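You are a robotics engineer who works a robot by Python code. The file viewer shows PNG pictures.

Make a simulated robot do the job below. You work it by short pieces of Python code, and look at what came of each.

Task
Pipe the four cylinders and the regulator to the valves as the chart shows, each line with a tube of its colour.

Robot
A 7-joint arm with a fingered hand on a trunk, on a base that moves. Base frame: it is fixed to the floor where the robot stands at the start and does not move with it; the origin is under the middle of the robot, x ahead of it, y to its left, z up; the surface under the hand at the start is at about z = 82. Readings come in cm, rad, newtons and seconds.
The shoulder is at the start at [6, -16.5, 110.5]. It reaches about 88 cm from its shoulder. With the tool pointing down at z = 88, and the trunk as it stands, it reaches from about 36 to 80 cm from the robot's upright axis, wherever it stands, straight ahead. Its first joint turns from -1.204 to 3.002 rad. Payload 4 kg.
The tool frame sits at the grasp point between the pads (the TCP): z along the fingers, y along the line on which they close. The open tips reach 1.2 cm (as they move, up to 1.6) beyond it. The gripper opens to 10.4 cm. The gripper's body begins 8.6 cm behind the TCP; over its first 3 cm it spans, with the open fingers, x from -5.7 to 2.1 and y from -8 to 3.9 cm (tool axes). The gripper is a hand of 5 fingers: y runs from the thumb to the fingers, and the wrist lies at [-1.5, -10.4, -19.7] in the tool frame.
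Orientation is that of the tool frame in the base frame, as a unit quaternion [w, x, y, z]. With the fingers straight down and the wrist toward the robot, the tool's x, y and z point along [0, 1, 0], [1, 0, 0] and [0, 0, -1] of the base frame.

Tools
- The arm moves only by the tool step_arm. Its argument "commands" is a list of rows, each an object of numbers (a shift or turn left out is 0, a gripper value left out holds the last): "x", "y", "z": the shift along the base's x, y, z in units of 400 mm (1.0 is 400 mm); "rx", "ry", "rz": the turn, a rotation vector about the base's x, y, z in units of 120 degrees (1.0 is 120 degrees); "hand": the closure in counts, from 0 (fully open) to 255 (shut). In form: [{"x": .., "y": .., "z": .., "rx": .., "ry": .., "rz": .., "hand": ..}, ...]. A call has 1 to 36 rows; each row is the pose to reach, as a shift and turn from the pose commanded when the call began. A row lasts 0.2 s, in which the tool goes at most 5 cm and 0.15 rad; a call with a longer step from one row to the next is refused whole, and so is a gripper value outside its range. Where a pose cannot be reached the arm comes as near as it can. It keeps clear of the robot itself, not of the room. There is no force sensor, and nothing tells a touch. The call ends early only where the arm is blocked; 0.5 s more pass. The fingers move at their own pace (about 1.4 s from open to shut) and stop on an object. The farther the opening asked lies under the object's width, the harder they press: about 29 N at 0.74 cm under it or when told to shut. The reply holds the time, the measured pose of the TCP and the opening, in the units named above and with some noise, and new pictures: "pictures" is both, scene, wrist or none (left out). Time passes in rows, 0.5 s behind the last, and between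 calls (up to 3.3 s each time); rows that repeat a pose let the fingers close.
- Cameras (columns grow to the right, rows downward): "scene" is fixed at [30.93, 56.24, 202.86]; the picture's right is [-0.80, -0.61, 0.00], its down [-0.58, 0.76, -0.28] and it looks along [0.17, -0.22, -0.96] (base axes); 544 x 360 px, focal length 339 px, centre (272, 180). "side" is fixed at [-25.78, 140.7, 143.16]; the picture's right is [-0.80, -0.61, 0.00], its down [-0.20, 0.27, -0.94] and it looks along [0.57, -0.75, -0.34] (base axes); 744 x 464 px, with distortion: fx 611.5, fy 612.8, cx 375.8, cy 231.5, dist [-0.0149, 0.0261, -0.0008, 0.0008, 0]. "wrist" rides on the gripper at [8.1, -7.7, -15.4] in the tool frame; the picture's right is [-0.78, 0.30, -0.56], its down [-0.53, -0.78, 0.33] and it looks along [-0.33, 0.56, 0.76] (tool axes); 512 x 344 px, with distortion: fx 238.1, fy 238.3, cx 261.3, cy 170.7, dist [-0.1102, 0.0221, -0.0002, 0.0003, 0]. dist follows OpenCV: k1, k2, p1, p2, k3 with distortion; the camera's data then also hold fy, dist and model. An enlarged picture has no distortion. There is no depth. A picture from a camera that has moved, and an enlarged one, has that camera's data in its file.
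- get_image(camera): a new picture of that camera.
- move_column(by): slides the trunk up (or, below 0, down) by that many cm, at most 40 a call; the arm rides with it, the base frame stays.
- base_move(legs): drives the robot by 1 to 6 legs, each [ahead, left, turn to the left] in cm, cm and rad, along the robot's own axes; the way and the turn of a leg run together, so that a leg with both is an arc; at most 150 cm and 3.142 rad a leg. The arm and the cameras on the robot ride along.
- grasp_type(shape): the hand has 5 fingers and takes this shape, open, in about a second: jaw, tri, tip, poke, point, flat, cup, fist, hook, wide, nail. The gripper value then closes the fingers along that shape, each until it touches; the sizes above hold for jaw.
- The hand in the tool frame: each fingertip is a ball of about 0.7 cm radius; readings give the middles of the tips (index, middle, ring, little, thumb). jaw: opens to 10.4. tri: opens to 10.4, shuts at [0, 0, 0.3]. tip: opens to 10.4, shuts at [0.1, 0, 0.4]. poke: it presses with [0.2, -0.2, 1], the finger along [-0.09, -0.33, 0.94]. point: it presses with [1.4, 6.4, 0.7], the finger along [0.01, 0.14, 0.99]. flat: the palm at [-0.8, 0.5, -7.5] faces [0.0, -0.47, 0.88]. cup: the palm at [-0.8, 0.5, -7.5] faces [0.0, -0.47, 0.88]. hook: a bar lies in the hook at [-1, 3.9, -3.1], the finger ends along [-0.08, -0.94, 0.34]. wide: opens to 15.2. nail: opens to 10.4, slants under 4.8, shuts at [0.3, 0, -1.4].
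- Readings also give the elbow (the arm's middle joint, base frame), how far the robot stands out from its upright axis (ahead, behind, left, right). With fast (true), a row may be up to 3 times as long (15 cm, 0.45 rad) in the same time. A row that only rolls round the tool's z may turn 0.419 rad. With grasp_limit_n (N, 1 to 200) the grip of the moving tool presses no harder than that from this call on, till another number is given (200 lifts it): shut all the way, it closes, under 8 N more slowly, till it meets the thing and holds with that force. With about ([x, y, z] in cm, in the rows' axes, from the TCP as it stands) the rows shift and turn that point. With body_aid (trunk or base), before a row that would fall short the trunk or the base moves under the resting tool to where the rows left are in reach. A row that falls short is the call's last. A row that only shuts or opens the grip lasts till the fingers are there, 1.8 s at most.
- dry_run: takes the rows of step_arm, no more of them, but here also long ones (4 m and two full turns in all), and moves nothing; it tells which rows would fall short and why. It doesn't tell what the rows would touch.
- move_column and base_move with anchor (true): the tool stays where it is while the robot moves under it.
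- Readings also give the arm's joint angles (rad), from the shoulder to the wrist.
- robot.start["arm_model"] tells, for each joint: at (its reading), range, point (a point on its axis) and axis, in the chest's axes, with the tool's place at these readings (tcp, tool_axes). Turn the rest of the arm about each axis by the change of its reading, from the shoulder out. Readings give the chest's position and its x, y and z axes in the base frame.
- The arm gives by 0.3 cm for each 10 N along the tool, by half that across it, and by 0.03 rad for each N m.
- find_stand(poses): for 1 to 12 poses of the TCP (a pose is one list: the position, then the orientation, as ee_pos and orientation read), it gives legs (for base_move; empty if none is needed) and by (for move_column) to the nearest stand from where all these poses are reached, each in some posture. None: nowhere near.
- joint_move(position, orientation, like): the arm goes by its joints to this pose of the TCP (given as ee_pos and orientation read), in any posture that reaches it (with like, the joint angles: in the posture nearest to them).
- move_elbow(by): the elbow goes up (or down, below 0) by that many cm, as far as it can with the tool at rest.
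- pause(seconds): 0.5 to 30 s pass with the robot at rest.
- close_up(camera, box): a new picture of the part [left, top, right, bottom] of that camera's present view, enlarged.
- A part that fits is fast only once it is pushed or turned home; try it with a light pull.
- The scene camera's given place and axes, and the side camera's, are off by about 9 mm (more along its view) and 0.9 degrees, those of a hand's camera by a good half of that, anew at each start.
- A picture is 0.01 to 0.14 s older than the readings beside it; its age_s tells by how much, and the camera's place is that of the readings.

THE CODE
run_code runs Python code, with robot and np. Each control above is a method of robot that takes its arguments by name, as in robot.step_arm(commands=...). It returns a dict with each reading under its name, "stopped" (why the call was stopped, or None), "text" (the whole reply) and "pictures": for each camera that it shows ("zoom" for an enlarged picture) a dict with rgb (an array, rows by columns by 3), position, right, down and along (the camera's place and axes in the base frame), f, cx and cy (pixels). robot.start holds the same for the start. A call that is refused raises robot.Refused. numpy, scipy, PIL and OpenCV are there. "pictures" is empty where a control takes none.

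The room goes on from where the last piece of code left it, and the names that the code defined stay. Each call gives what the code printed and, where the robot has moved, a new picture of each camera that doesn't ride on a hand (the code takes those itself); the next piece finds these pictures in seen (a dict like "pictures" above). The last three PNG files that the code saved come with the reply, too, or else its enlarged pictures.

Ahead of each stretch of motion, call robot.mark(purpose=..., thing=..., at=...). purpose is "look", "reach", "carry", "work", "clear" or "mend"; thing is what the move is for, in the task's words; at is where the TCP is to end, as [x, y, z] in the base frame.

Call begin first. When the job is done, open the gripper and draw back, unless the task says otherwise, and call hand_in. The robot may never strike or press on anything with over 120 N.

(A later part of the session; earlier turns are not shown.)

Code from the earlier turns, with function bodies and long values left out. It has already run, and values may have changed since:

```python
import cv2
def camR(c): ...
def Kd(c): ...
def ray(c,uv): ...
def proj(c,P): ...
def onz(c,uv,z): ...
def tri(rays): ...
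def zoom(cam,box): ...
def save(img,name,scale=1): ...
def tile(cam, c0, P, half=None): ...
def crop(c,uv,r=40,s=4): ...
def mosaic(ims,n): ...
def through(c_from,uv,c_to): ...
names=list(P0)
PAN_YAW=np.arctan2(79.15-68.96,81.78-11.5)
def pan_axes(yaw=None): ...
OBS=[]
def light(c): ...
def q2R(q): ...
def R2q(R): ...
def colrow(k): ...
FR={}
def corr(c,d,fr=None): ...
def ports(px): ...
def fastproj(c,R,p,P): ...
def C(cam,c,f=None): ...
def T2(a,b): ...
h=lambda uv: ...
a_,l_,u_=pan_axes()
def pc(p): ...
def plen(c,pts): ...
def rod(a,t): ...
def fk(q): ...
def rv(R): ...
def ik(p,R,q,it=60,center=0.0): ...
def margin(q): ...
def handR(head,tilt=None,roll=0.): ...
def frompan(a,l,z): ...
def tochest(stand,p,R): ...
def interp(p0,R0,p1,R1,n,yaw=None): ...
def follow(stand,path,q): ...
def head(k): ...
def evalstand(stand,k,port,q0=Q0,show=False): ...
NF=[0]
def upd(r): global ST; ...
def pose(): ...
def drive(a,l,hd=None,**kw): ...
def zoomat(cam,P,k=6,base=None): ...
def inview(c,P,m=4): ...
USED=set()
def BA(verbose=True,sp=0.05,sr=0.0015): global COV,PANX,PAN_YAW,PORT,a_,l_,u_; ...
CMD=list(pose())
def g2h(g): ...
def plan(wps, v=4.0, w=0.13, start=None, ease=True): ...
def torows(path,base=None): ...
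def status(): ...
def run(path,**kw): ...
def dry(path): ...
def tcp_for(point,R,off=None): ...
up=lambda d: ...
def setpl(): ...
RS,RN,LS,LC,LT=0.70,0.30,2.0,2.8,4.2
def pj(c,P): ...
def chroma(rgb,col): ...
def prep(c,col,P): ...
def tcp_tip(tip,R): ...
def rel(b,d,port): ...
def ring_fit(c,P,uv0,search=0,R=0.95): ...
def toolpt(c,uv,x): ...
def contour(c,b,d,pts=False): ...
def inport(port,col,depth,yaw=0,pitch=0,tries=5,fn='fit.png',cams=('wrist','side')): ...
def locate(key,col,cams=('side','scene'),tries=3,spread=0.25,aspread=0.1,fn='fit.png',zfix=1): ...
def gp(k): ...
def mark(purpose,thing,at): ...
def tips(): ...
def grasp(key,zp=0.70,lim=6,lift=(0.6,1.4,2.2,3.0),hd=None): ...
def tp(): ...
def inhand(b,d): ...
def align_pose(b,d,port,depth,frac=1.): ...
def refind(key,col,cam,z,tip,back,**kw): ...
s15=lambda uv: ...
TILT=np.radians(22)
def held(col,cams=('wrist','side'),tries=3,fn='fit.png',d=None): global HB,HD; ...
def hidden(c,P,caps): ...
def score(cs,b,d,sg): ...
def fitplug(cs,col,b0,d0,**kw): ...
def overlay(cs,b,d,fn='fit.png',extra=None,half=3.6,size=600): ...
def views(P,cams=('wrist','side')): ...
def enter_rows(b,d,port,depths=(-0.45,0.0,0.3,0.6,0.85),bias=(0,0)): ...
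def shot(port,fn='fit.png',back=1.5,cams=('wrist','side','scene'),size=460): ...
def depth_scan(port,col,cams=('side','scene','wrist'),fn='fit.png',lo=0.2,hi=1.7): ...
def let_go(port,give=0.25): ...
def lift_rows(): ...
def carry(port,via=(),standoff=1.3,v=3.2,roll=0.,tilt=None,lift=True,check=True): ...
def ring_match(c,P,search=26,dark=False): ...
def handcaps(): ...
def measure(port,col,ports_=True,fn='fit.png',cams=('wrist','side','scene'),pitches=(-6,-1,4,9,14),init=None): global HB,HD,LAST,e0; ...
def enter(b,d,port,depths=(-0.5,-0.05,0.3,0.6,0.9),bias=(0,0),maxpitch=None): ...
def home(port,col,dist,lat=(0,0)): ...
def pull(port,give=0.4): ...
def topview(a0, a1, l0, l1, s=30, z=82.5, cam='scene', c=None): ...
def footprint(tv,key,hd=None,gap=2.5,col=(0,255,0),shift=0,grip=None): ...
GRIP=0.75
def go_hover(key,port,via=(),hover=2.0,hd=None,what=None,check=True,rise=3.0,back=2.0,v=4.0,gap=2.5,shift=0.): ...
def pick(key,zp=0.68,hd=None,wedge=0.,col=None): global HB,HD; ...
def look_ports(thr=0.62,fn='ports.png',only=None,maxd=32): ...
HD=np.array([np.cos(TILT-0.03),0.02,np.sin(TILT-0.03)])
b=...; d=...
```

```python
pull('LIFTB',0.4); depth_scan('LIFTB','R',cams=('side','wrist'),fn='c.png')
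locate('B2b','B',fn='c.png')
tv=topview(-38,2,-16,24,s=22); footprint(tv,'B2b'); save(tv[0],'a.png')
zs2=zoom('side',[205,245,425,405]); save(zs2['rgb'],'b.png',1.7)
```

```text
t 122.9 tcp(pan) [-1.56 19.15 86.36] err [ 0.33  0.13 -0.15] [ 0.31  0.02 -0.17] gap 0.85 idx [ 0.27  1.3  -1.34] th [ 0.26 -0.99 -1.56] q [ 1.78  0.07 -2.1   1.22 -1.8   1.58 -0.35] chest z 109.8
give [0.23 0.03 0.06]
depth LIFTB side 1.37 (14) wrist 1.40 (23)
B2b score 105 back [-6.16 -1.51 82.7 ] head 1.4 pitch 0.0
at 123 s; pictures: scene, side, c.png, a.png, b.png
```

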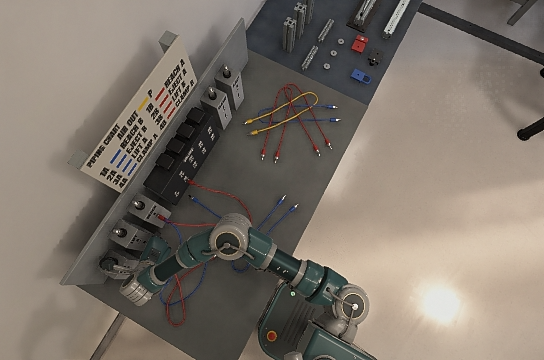

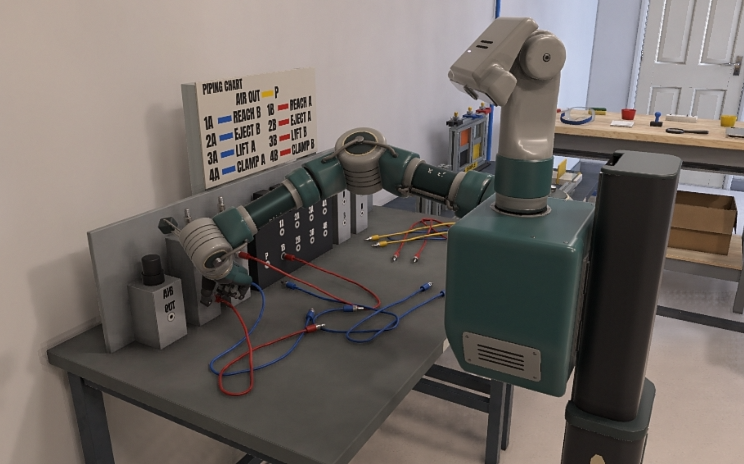

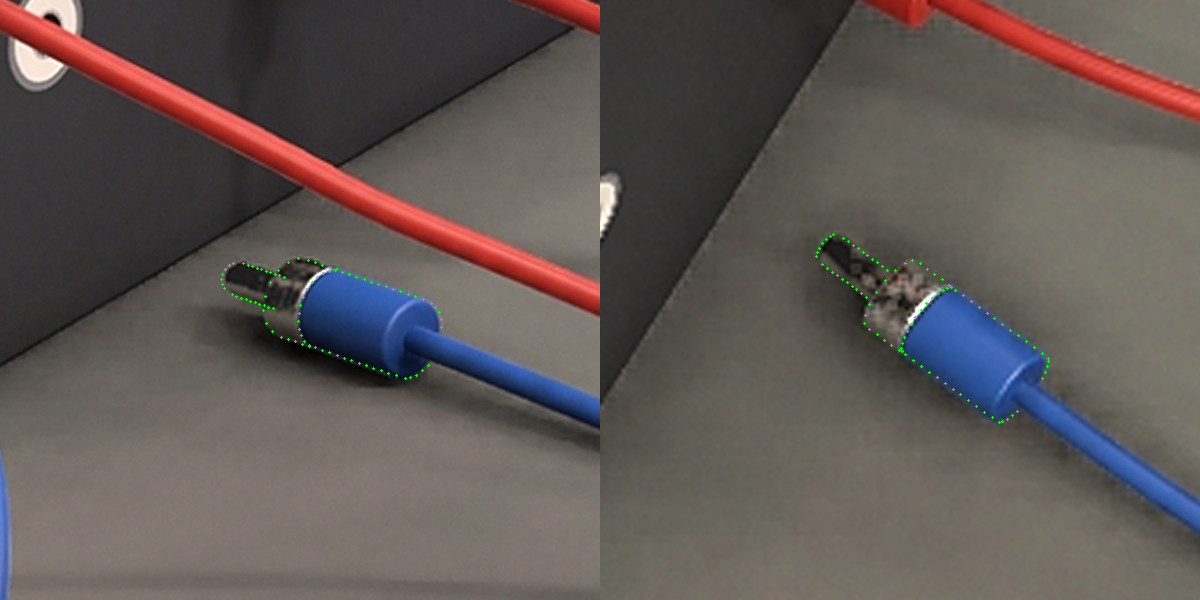

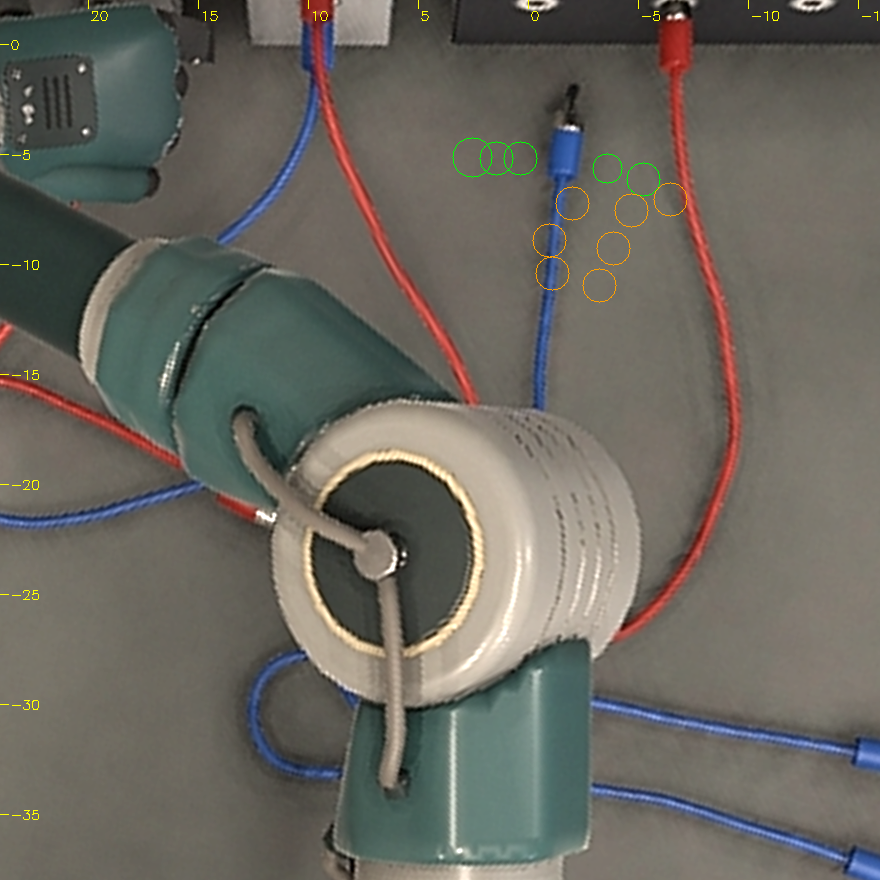

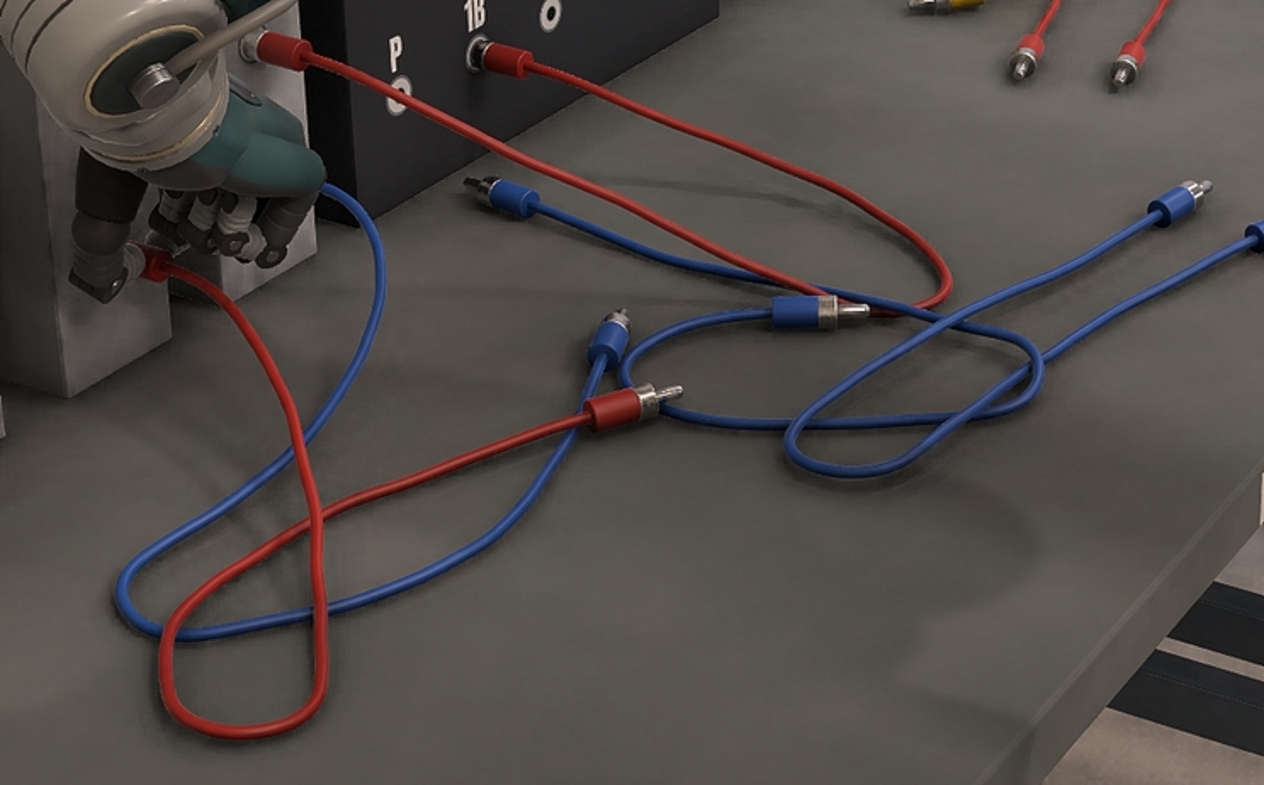

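```python
GRIP=0.8; R0=handR(PAN_YAW)
W=lambda a,l,z,hd=None:(tcp_for(frompan(a,l,z),handR(PAN_YAW if hd is None else np.radians(hd))),handR(PAN_YAW if hd is None else np.radians(hd)))
ok=go_hover('B2b','LIFTB',via=[W(-7,17,95.5),W(-7,8,97.5),W(-6,0.3,94,4)],gap=2.3,shift=-0.9,what='fallen blue plug (for LIFT A)',hover=2.2)
if ok:
    tips(); locate('B2b','B',cams=('wrist',),tries=2); save(robot.get_image(camera='wrist')['pictures']['wrist']['rgb'],'w.png',2); depth_scan('LIFTB','R',cams=('side','scene'),fn='b.png')
```

```text
t 126.6 tcp(pan) [-4.98 -0.82 83.34] err [-0.05  0.02 -0.11] [ 0.41 -0.01 -0.46] gap 2.27 idx [ 0.33  1.93 -1.4 ] th [ 0.28 -1.81 -1.42] q [ 1.8   0.52 -2.19  1.52 -1.93  1.53 -0.27] chest z 109.81
tips [-5.45 -2.72 84.75] [-5.02  1.   84.77] dist 3.74
B2b score 51 back [-6.15 -1.56 82.7 ] head 0.5 pitch 0.0
depth LIFTB side 1.28 (42) scene 1.34 (43)
at 127 s; pictures: scene, side, fit.png, w.png, b.png
```

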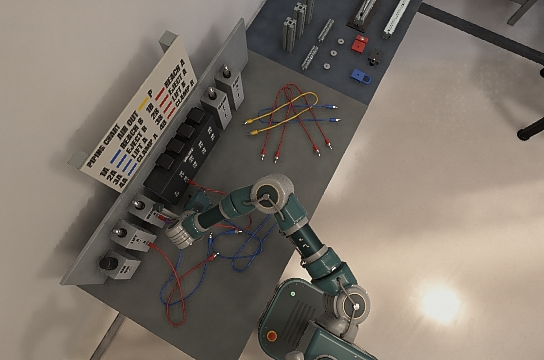

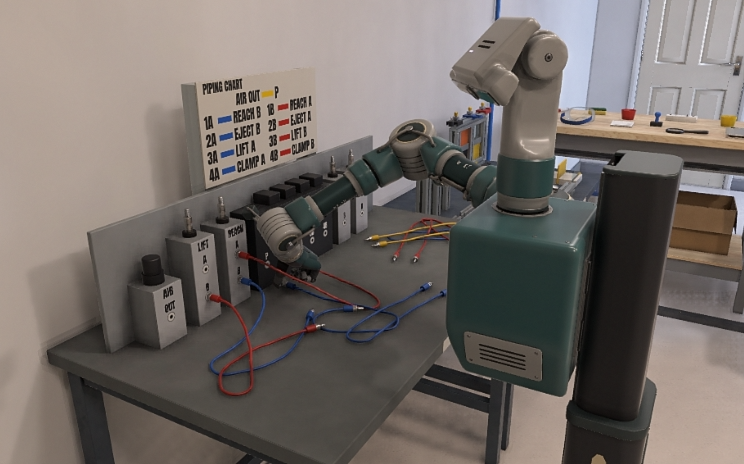

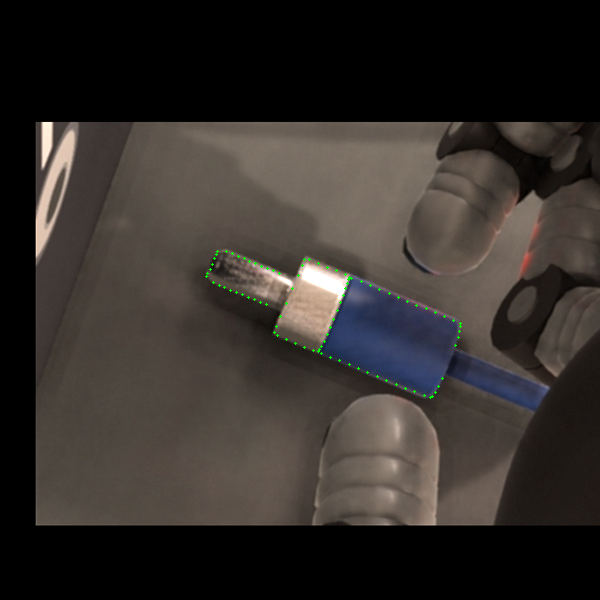

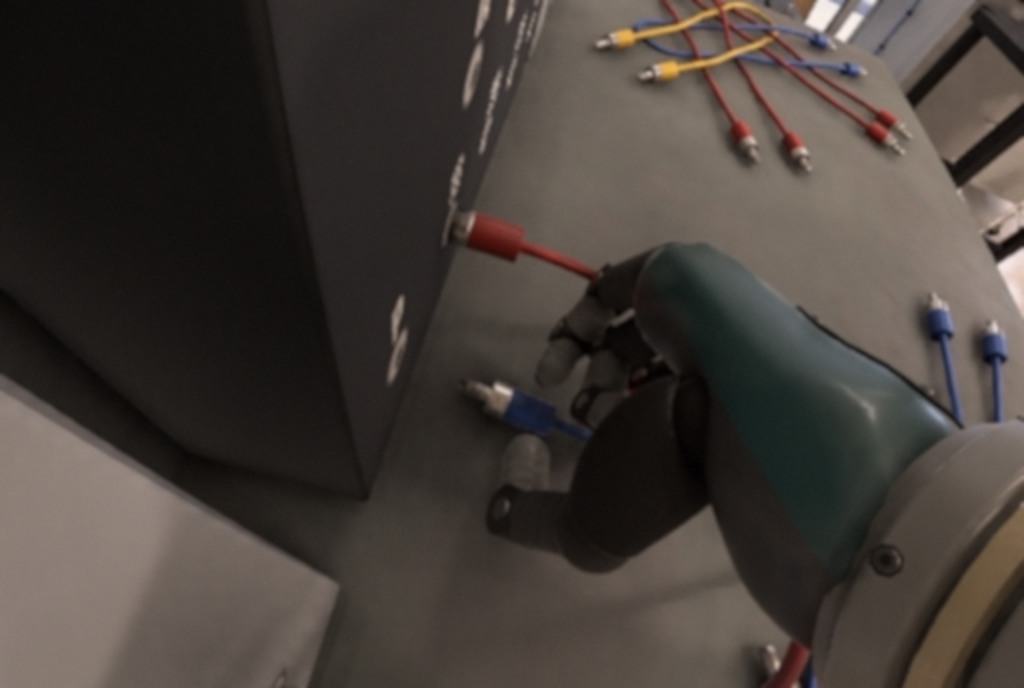

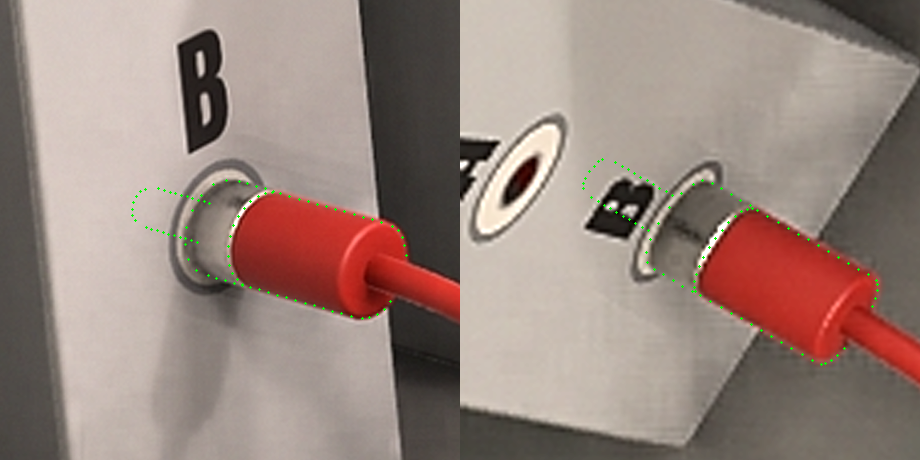

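```python
dist=pick('B2b',col='B')
if 2.2<dist<2.65:
    if carry('LIFTA',via=[W(-5.8,-0.4,88,4),W(-7,1.5,96),W(-7,9,97.5),W(-6.5,16,95.5)]): b,d=measure('LIFTA','B')
```

```text
t 128.9 tcp(pan) [-4.91 -1.65 81.33] err [0.11 0.18 0.1 ] [-0.2   0.21  0.5 ] gap 1.07 idx [ 0.32  1.09 -1.42] th [ 0.27 -1.43 -1.6 ] q [ 1.74  0.53 -2.17  1.5  -1.98  1.53 -0.27] chest z 110.09
tips [-5.28 -2.7  82.77] [-5.07 -0.18 82.91] dist 2.53
t 132.2 tcp(pan) [-4.3  18.98 92.14] err [0.09 0.07 0.11] [-0.05  0.14  0.33] gap 0.79 idx [ 0.35  0.88 -1.29] th [ 0.13 -1.27 -1.46] q [ 1.84  0.13 -1.98  1.33 -1.8   1.75 -0.32] chest z 110.06
tips [-4.45 18.1  93.47] [-4.73 20.24 93.54] dist 2.17
ports: AIR(-0.12,0.13;0.77) LIFTA(-0.07,0.08;0.69)
BA cost 19.1 n 90 panel [72.84 52.91] 8.3 87.5 +- [0.04 0.04 0.   0.08]
  cands [(47, array([-1.31,  0.56,  0.42])), (47, array([-1.31,  0.55,  0.39])), (47, array([-1.31,  0.55,  0.39])), (47, array([-1.31,  0.55,  0.39]))]
score 46 tip a,l,u [-1.31  0.56  0.41]  yaw 6.3 pitch 8.5 in hand [ 0.17 -0.31 -1.27] [ 0.97 -0.1   0.23]
at 133 s; pictures: scene, side, grip.png, ports.png, fit.png
```

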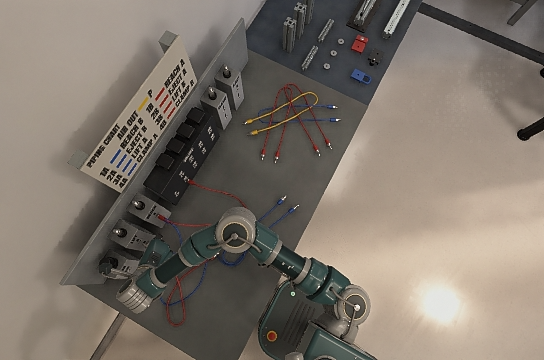

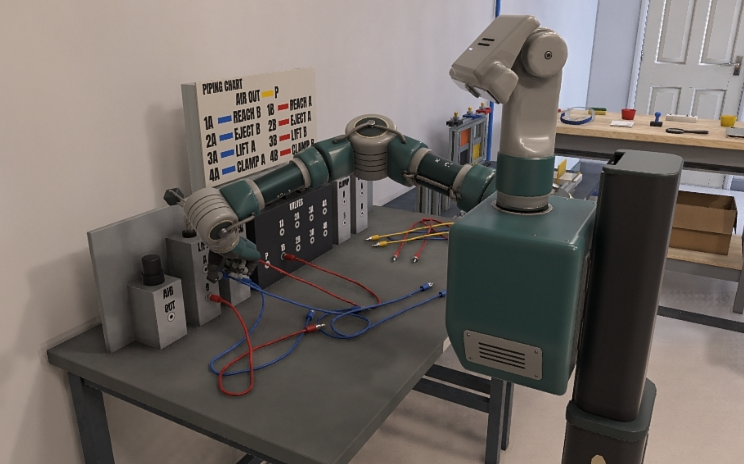

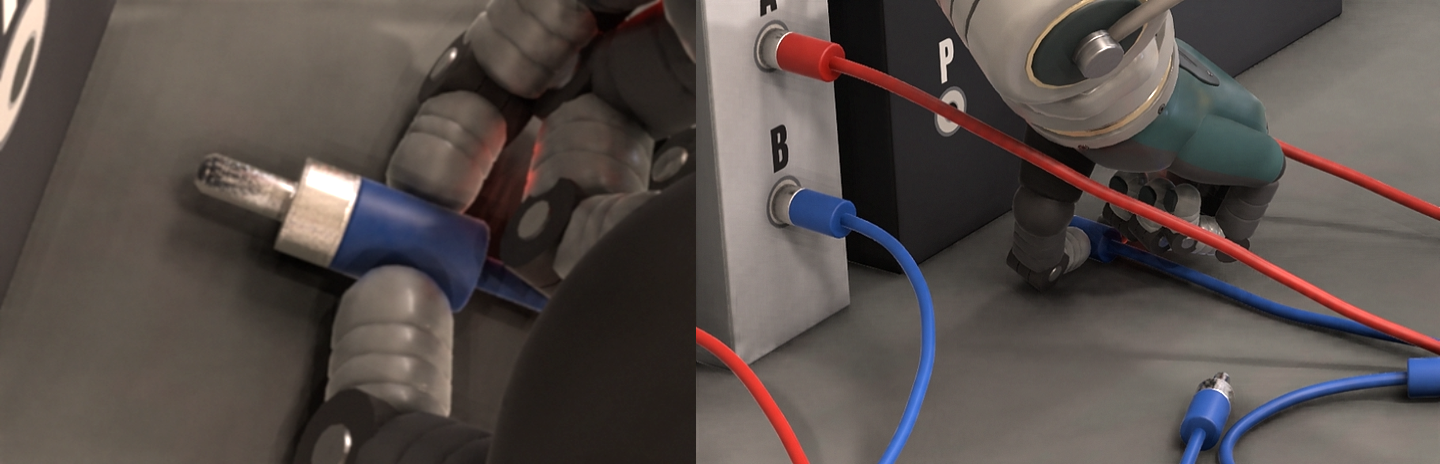

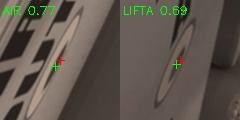

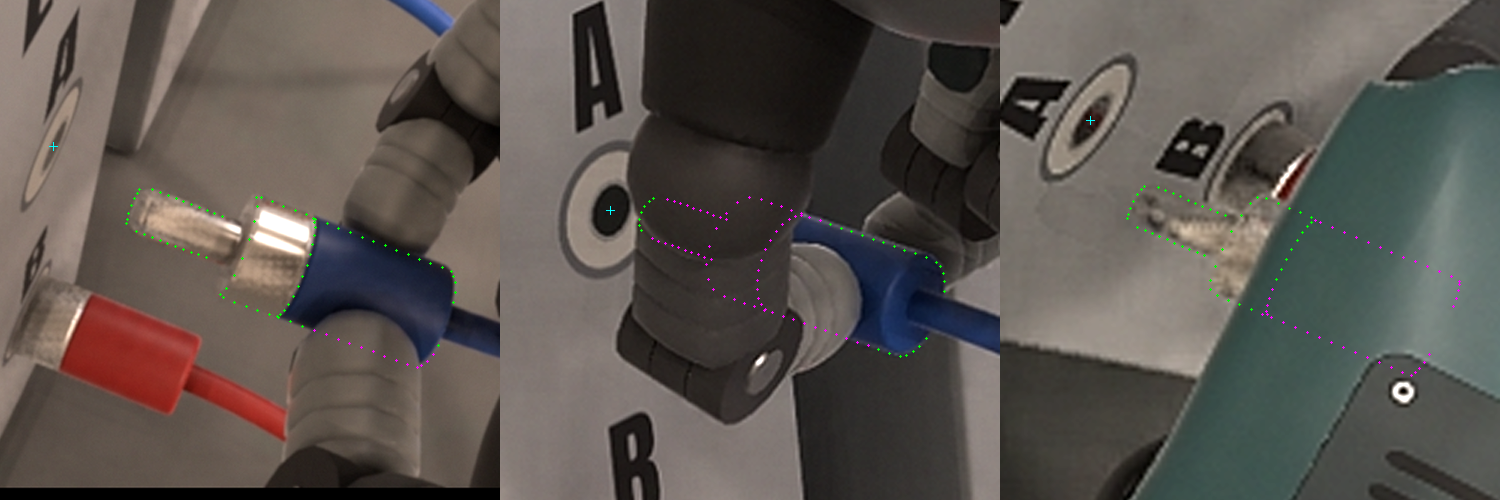

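```python
enter(b,d,'LIFTA',maxpitch=5); out=depth_scan('LIFTA','B',lo=-0.3)
```

```text
t 134.9 tcp(pan) [-2.27 19.01 92.26] err [0.08 0.33 0.15] [-0.24  0.13  0.21] gap 0.77 idx [ 0.49  0.96 -1.3 ] th [ 0.13 -1.27 -1.46] q [ 1.79  0.03 -1.97  1.05 -1.73  1.81 -0.44] chest z 110.13
tips [-2.28 18.06 93.66] [-2.43 20.32 93.68] dist 2.26
give [0.03 0.26 0.05]
depth LIFTA side 0.72 (17) scene -0.18 (3) wrist 0.57 (18)
at 135 s; pictures: scene, side, fit.png
```

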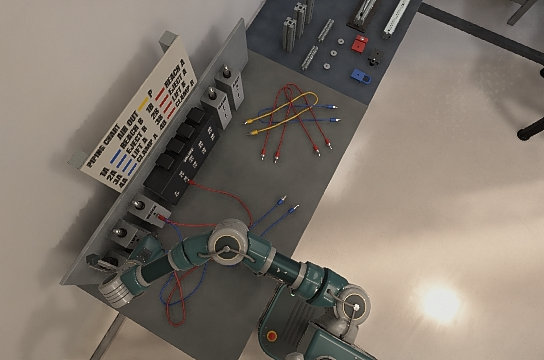

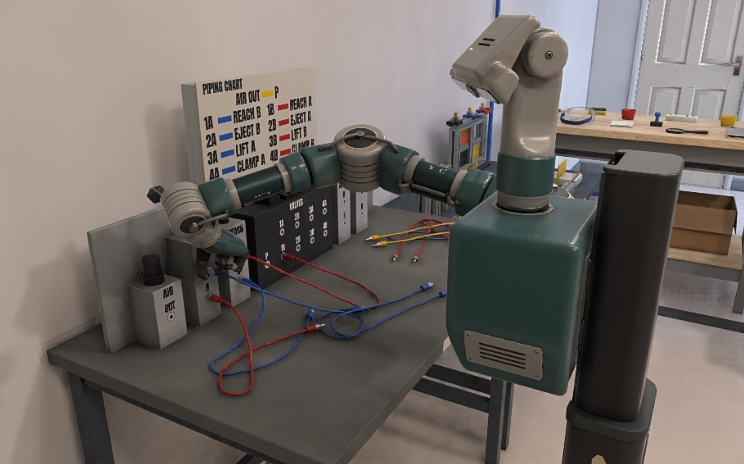

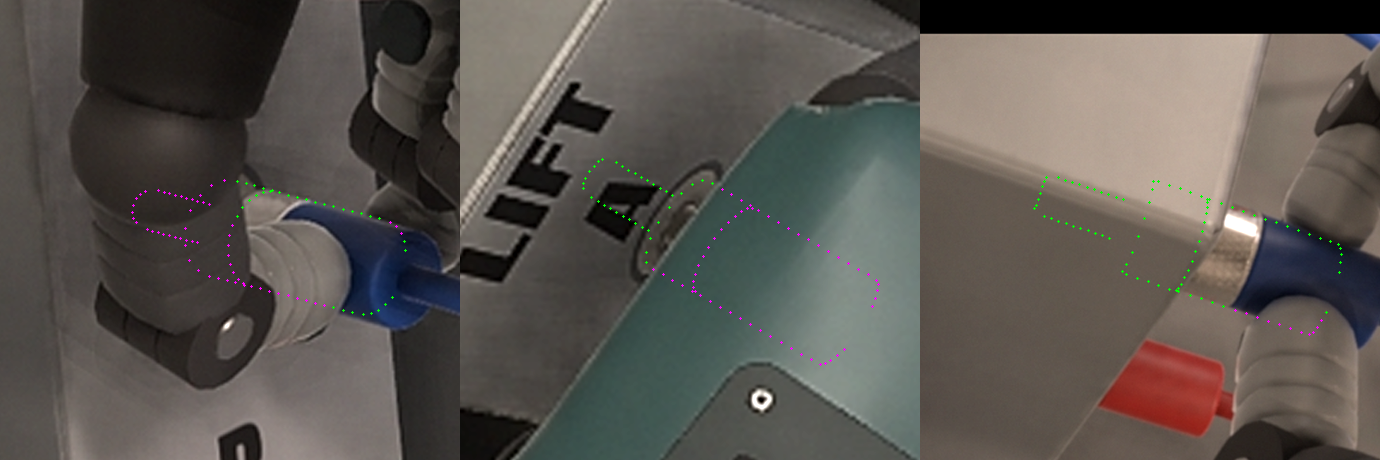

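```python
out,g=home('LIFTA','B',1.2,(-0.05,0.0))
```

```text
t 136.3 tcp(pan) [-1.52 18.72 92.21] err [-0.33  0.03  0.1 ] [-0.36  0.24  0.19] gap 0.63 idx [ 0.49  0.96 -1.3 ] th [ 0.   -1.13 -1.57] q [ 1.78  0.01 -1.98  0.98 -1.74  1.8  -0.48] chest z 110.11
tips [-1.53 17.77 93.61] [-1.85 19.91 93.7 ] dist 2.16
give [-0.43  0.02 -0.  ]
depth LIFTA side 1.28 (15) scene 0.20 (0) wrist 0.56 (8)
at 136 s; pictures: scene, side, fit.png
```

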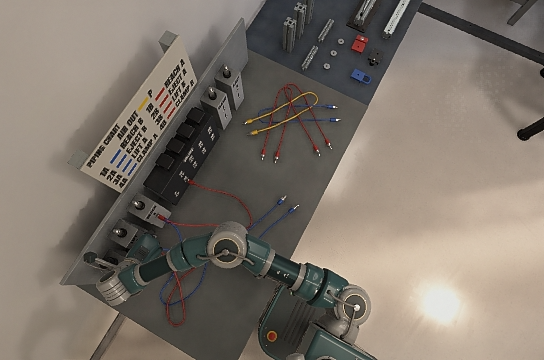

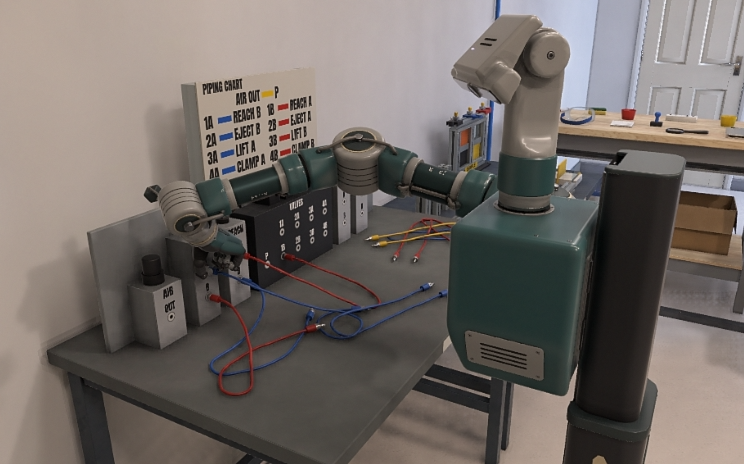

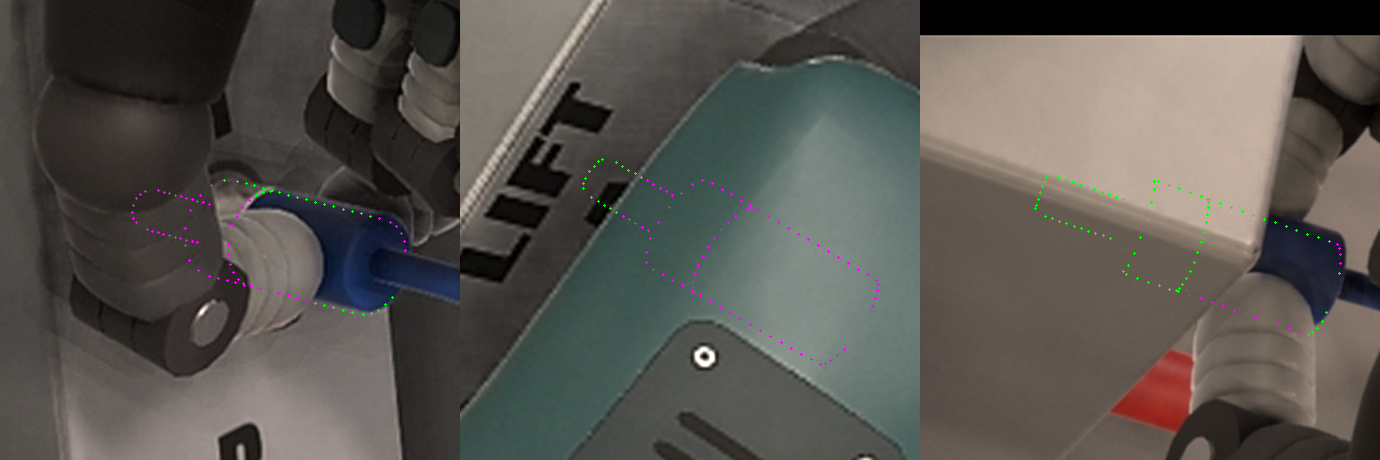

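```python
pull('LIFTA',0.4); depth_scan('LIFTA','B',cams=('side',),fn='c.png')
tv=topview(-40,2,-20,35,s=18); save(tv[0],'a.png')
zs2=zoom('side',[270,270,410,360]); save(zs2['rgb'],'b.png',1.7)
```

```text
t 137.1 tcp(pan) [-1.66 18.79 92.22] err [0.31 0.19 0.11] [-0.37  0.13  0.31] gap 0.55 idx [ 0.28  0.95 -1.33] th [ 0.23 -1.38 -1.55] q [ 1.79  0.02 -1.97  1.03 -1.74  1.81 -0.46] chest z 110.1
give [0.23 0.09 0.01]
depth LIFTA side 1.40 (16)
at 137 s; pictures: scene, side, c.png, a.png, b.png
```

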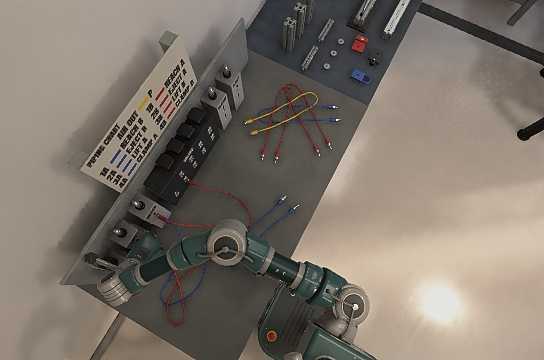

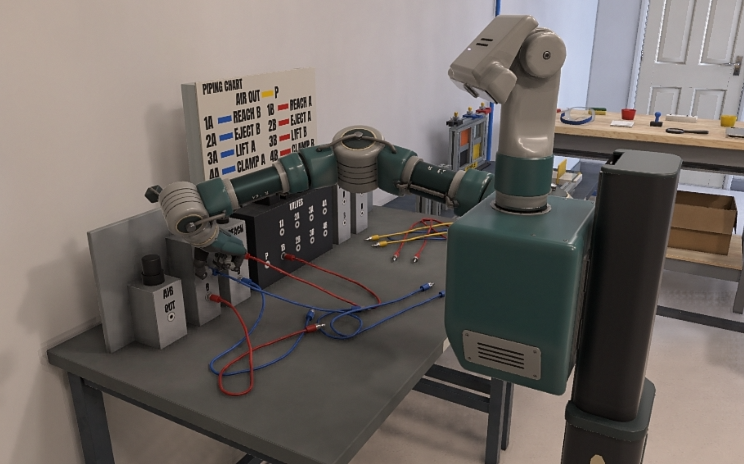

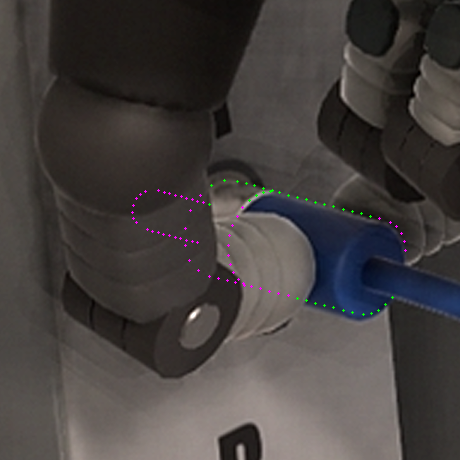

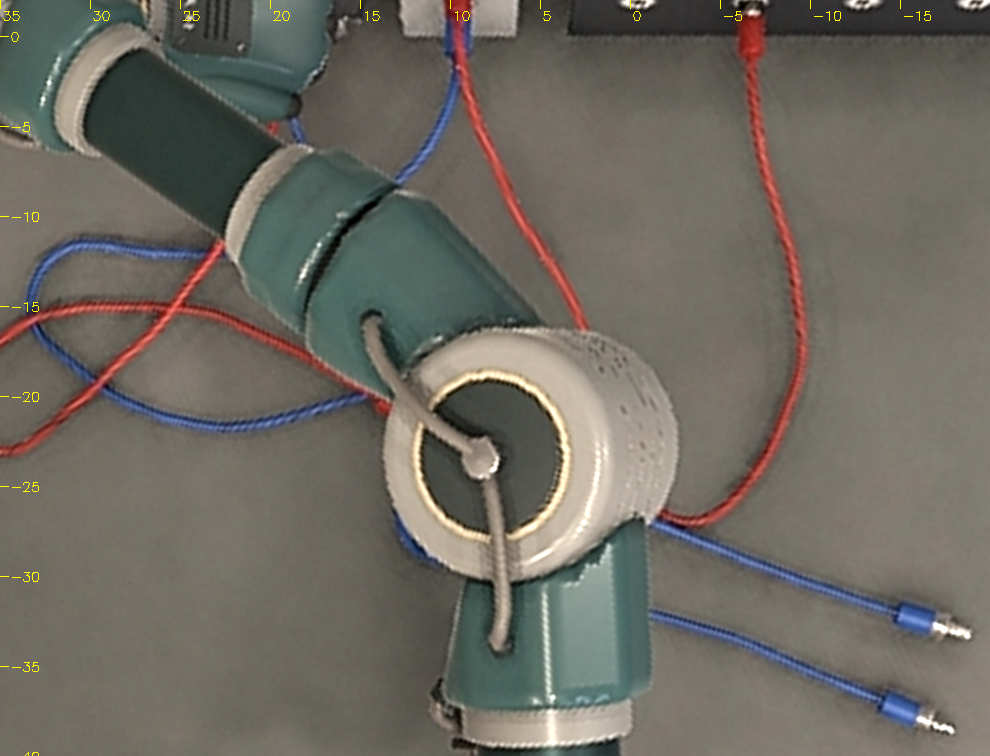

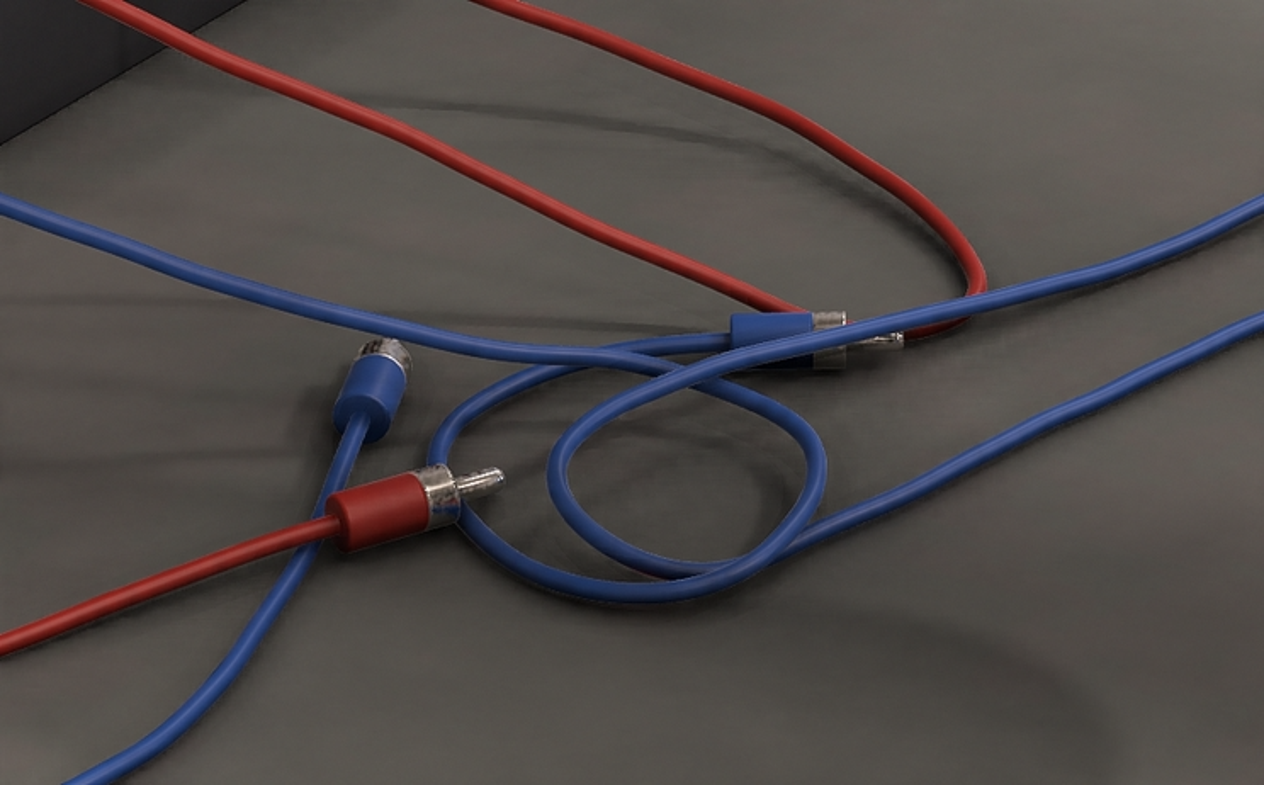

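```python
s17=lambda uv:np.array(uv)/1.7
refind('R4a','R','side',zs2,s17((500,478)),s17((335,526)),cams=('side',),fn='c.png')
refind('B4b','B','side',zs2,s17((398,335)),s17((358,417)),cams=('side',),fn='d.png')
refind('B2a','B','side',zs2,s17((902,340)),s17((732,341)),cams=('side',),fn='c.png')
cs_=C('side',zs2)
tv=topview(-32,-10,-2,22,s=26,c=cs_,z=82.6); footprint(tv,'R4a'); t1=tv[0]
tv=topview(-32,-10,-2,22,s=26,c=cs_,z=82.6); footprint(tv,'B4b'); t2=tv[0]
save(np.hstack([t1,t2]),'a.png')
save(robot.get_image(camera='wrist')['pictures']['wrist']['rgb'],'w.png',2)
```

```text
R4a score 50 back [-20.19  13.74  82.7 ] head -111.3 pitch 0.0
B4b score 44 back [-17.77   9.32  82.7 ] head -58.8 pitch 0.0
B2a score 44 back [-23.34   1.73  82.7 ] head -140.2 pitch 0.0
at 137 s; pictures: c.png, a.png, w.png
```

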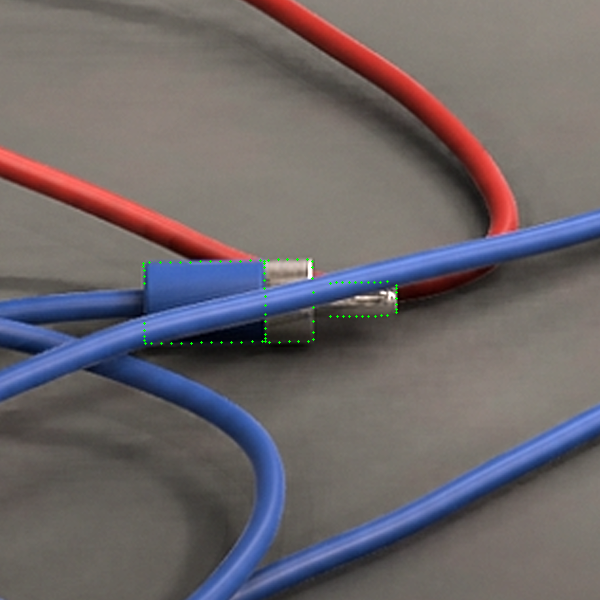

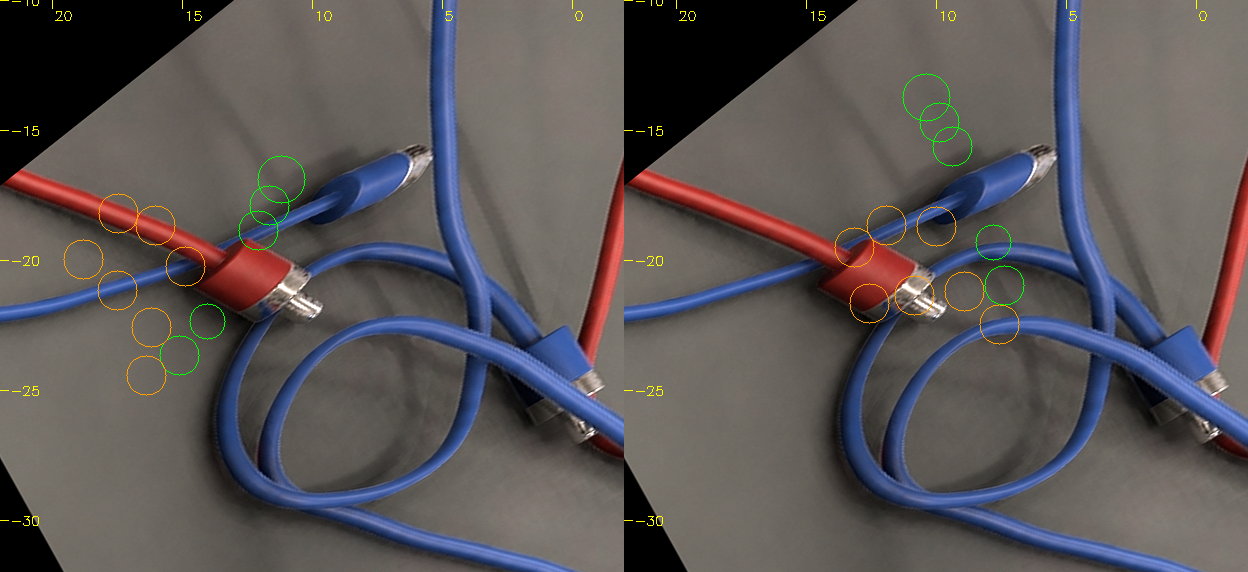

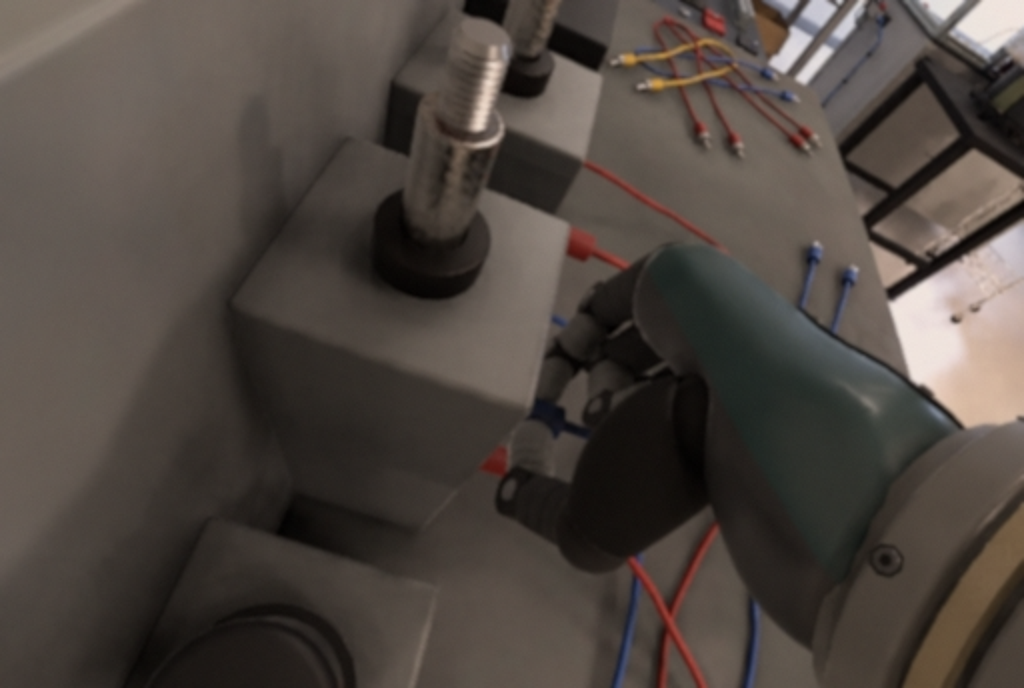

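```python
ok=go_hover('R4a','LIFTA',via=[W(-14,17,97,-45)],gap=2.3,what='left red tube, second end (for 3B)',hover=7.5)
if ok:
    depth_scan('LIFTA','B',cams=('side','scene'),fn='b.png')
    tv=topview(-34,-6,-6,24,s=26); save(tv[0],'a.png')
    zw=zoomat('wrist',gp('R4a'),k=1.8); save(np.clip(zw['rgb']*1.3,0,255),'w.png',2)
```

```text
t 141.6 tcp(pan) [-20.72  12.7   89.03] err [ 0.13 -0.09  0.28] [0.05 0.54 0.2 ] gap 2.45 idx [ 0.17  1.91 -1.35] th [ 0.27 -2.03 -1.51] q [ 1.88  0.31 -2.23  1.26 -0.57  1.71  1.32] chest z 109.66
depth LIFTA side 1.31 (42) scene 0.38 (1)
at 142 s; pictures: scene, side, b.png, a.png, w.png
```

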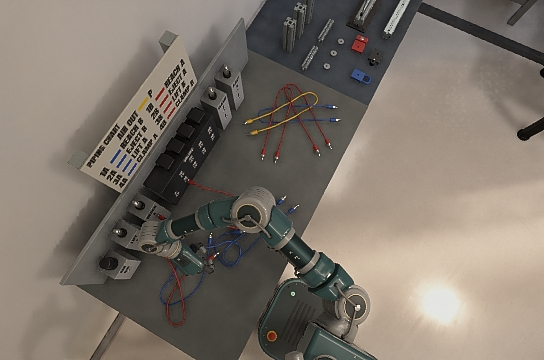

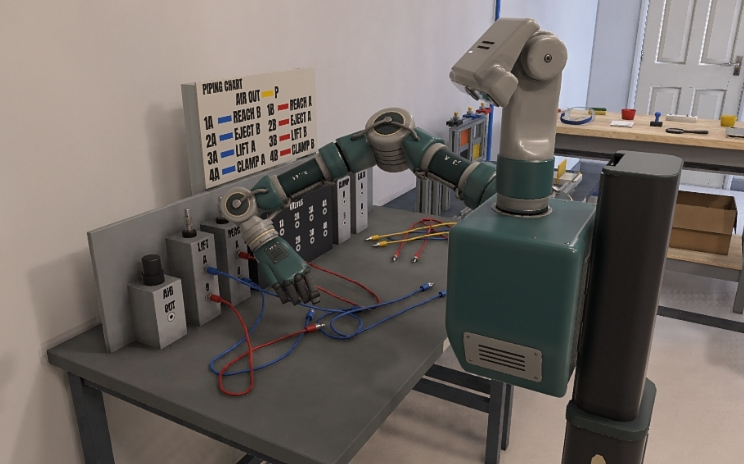

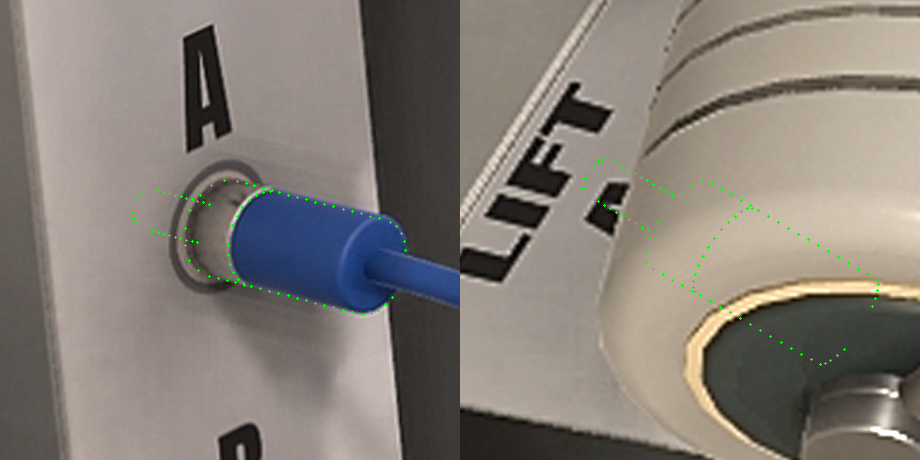

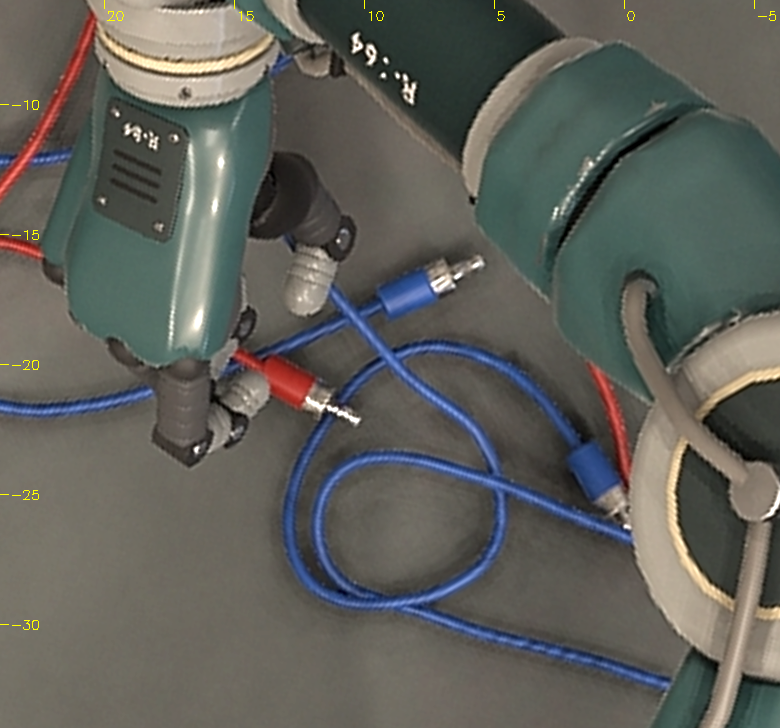

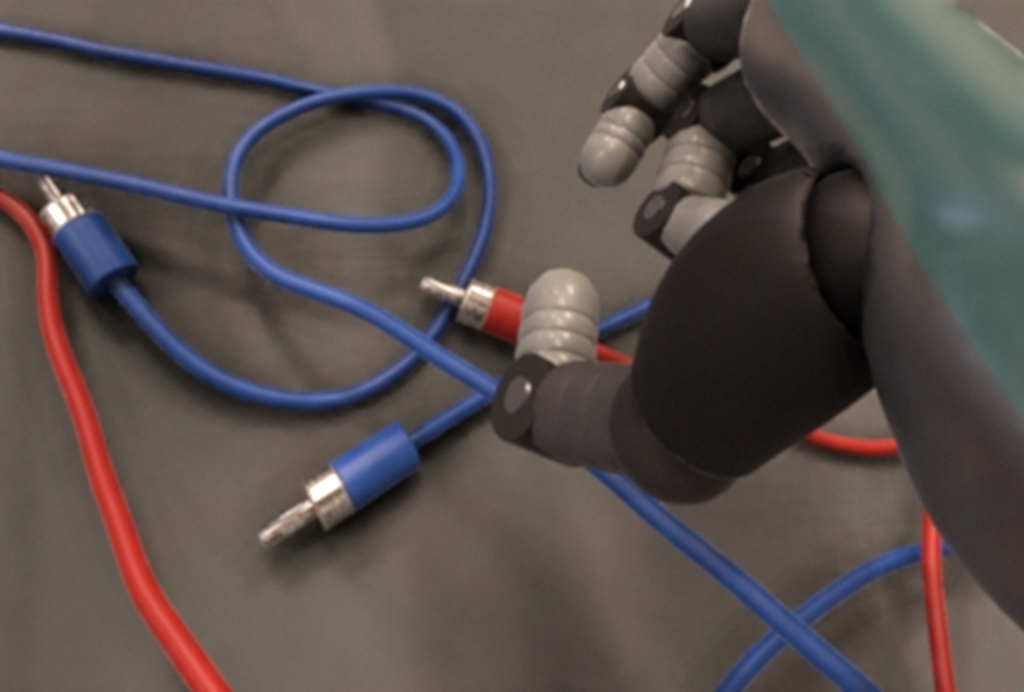

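```python
b,d=locate('R4a','R',cams=('wrist','side','scene'),zfix=None,tries=4,spread=0.15); print(pc(b+LT*d))
zs3=zoom('side',[235,270,375,357]); zc3=zoom('scene',[178,215,268,275]); save(zs3['rgb'],'a.png',1.7); save(zc3['rgb'],'b.png',2)
```

```text
R4a score 103 back [-20.3   13.88  82.82] head -108.3 pitch -2.4
[-22.18  10.13  82.65]
at 142 s; pictures: fit.png, a.png, b.png
```

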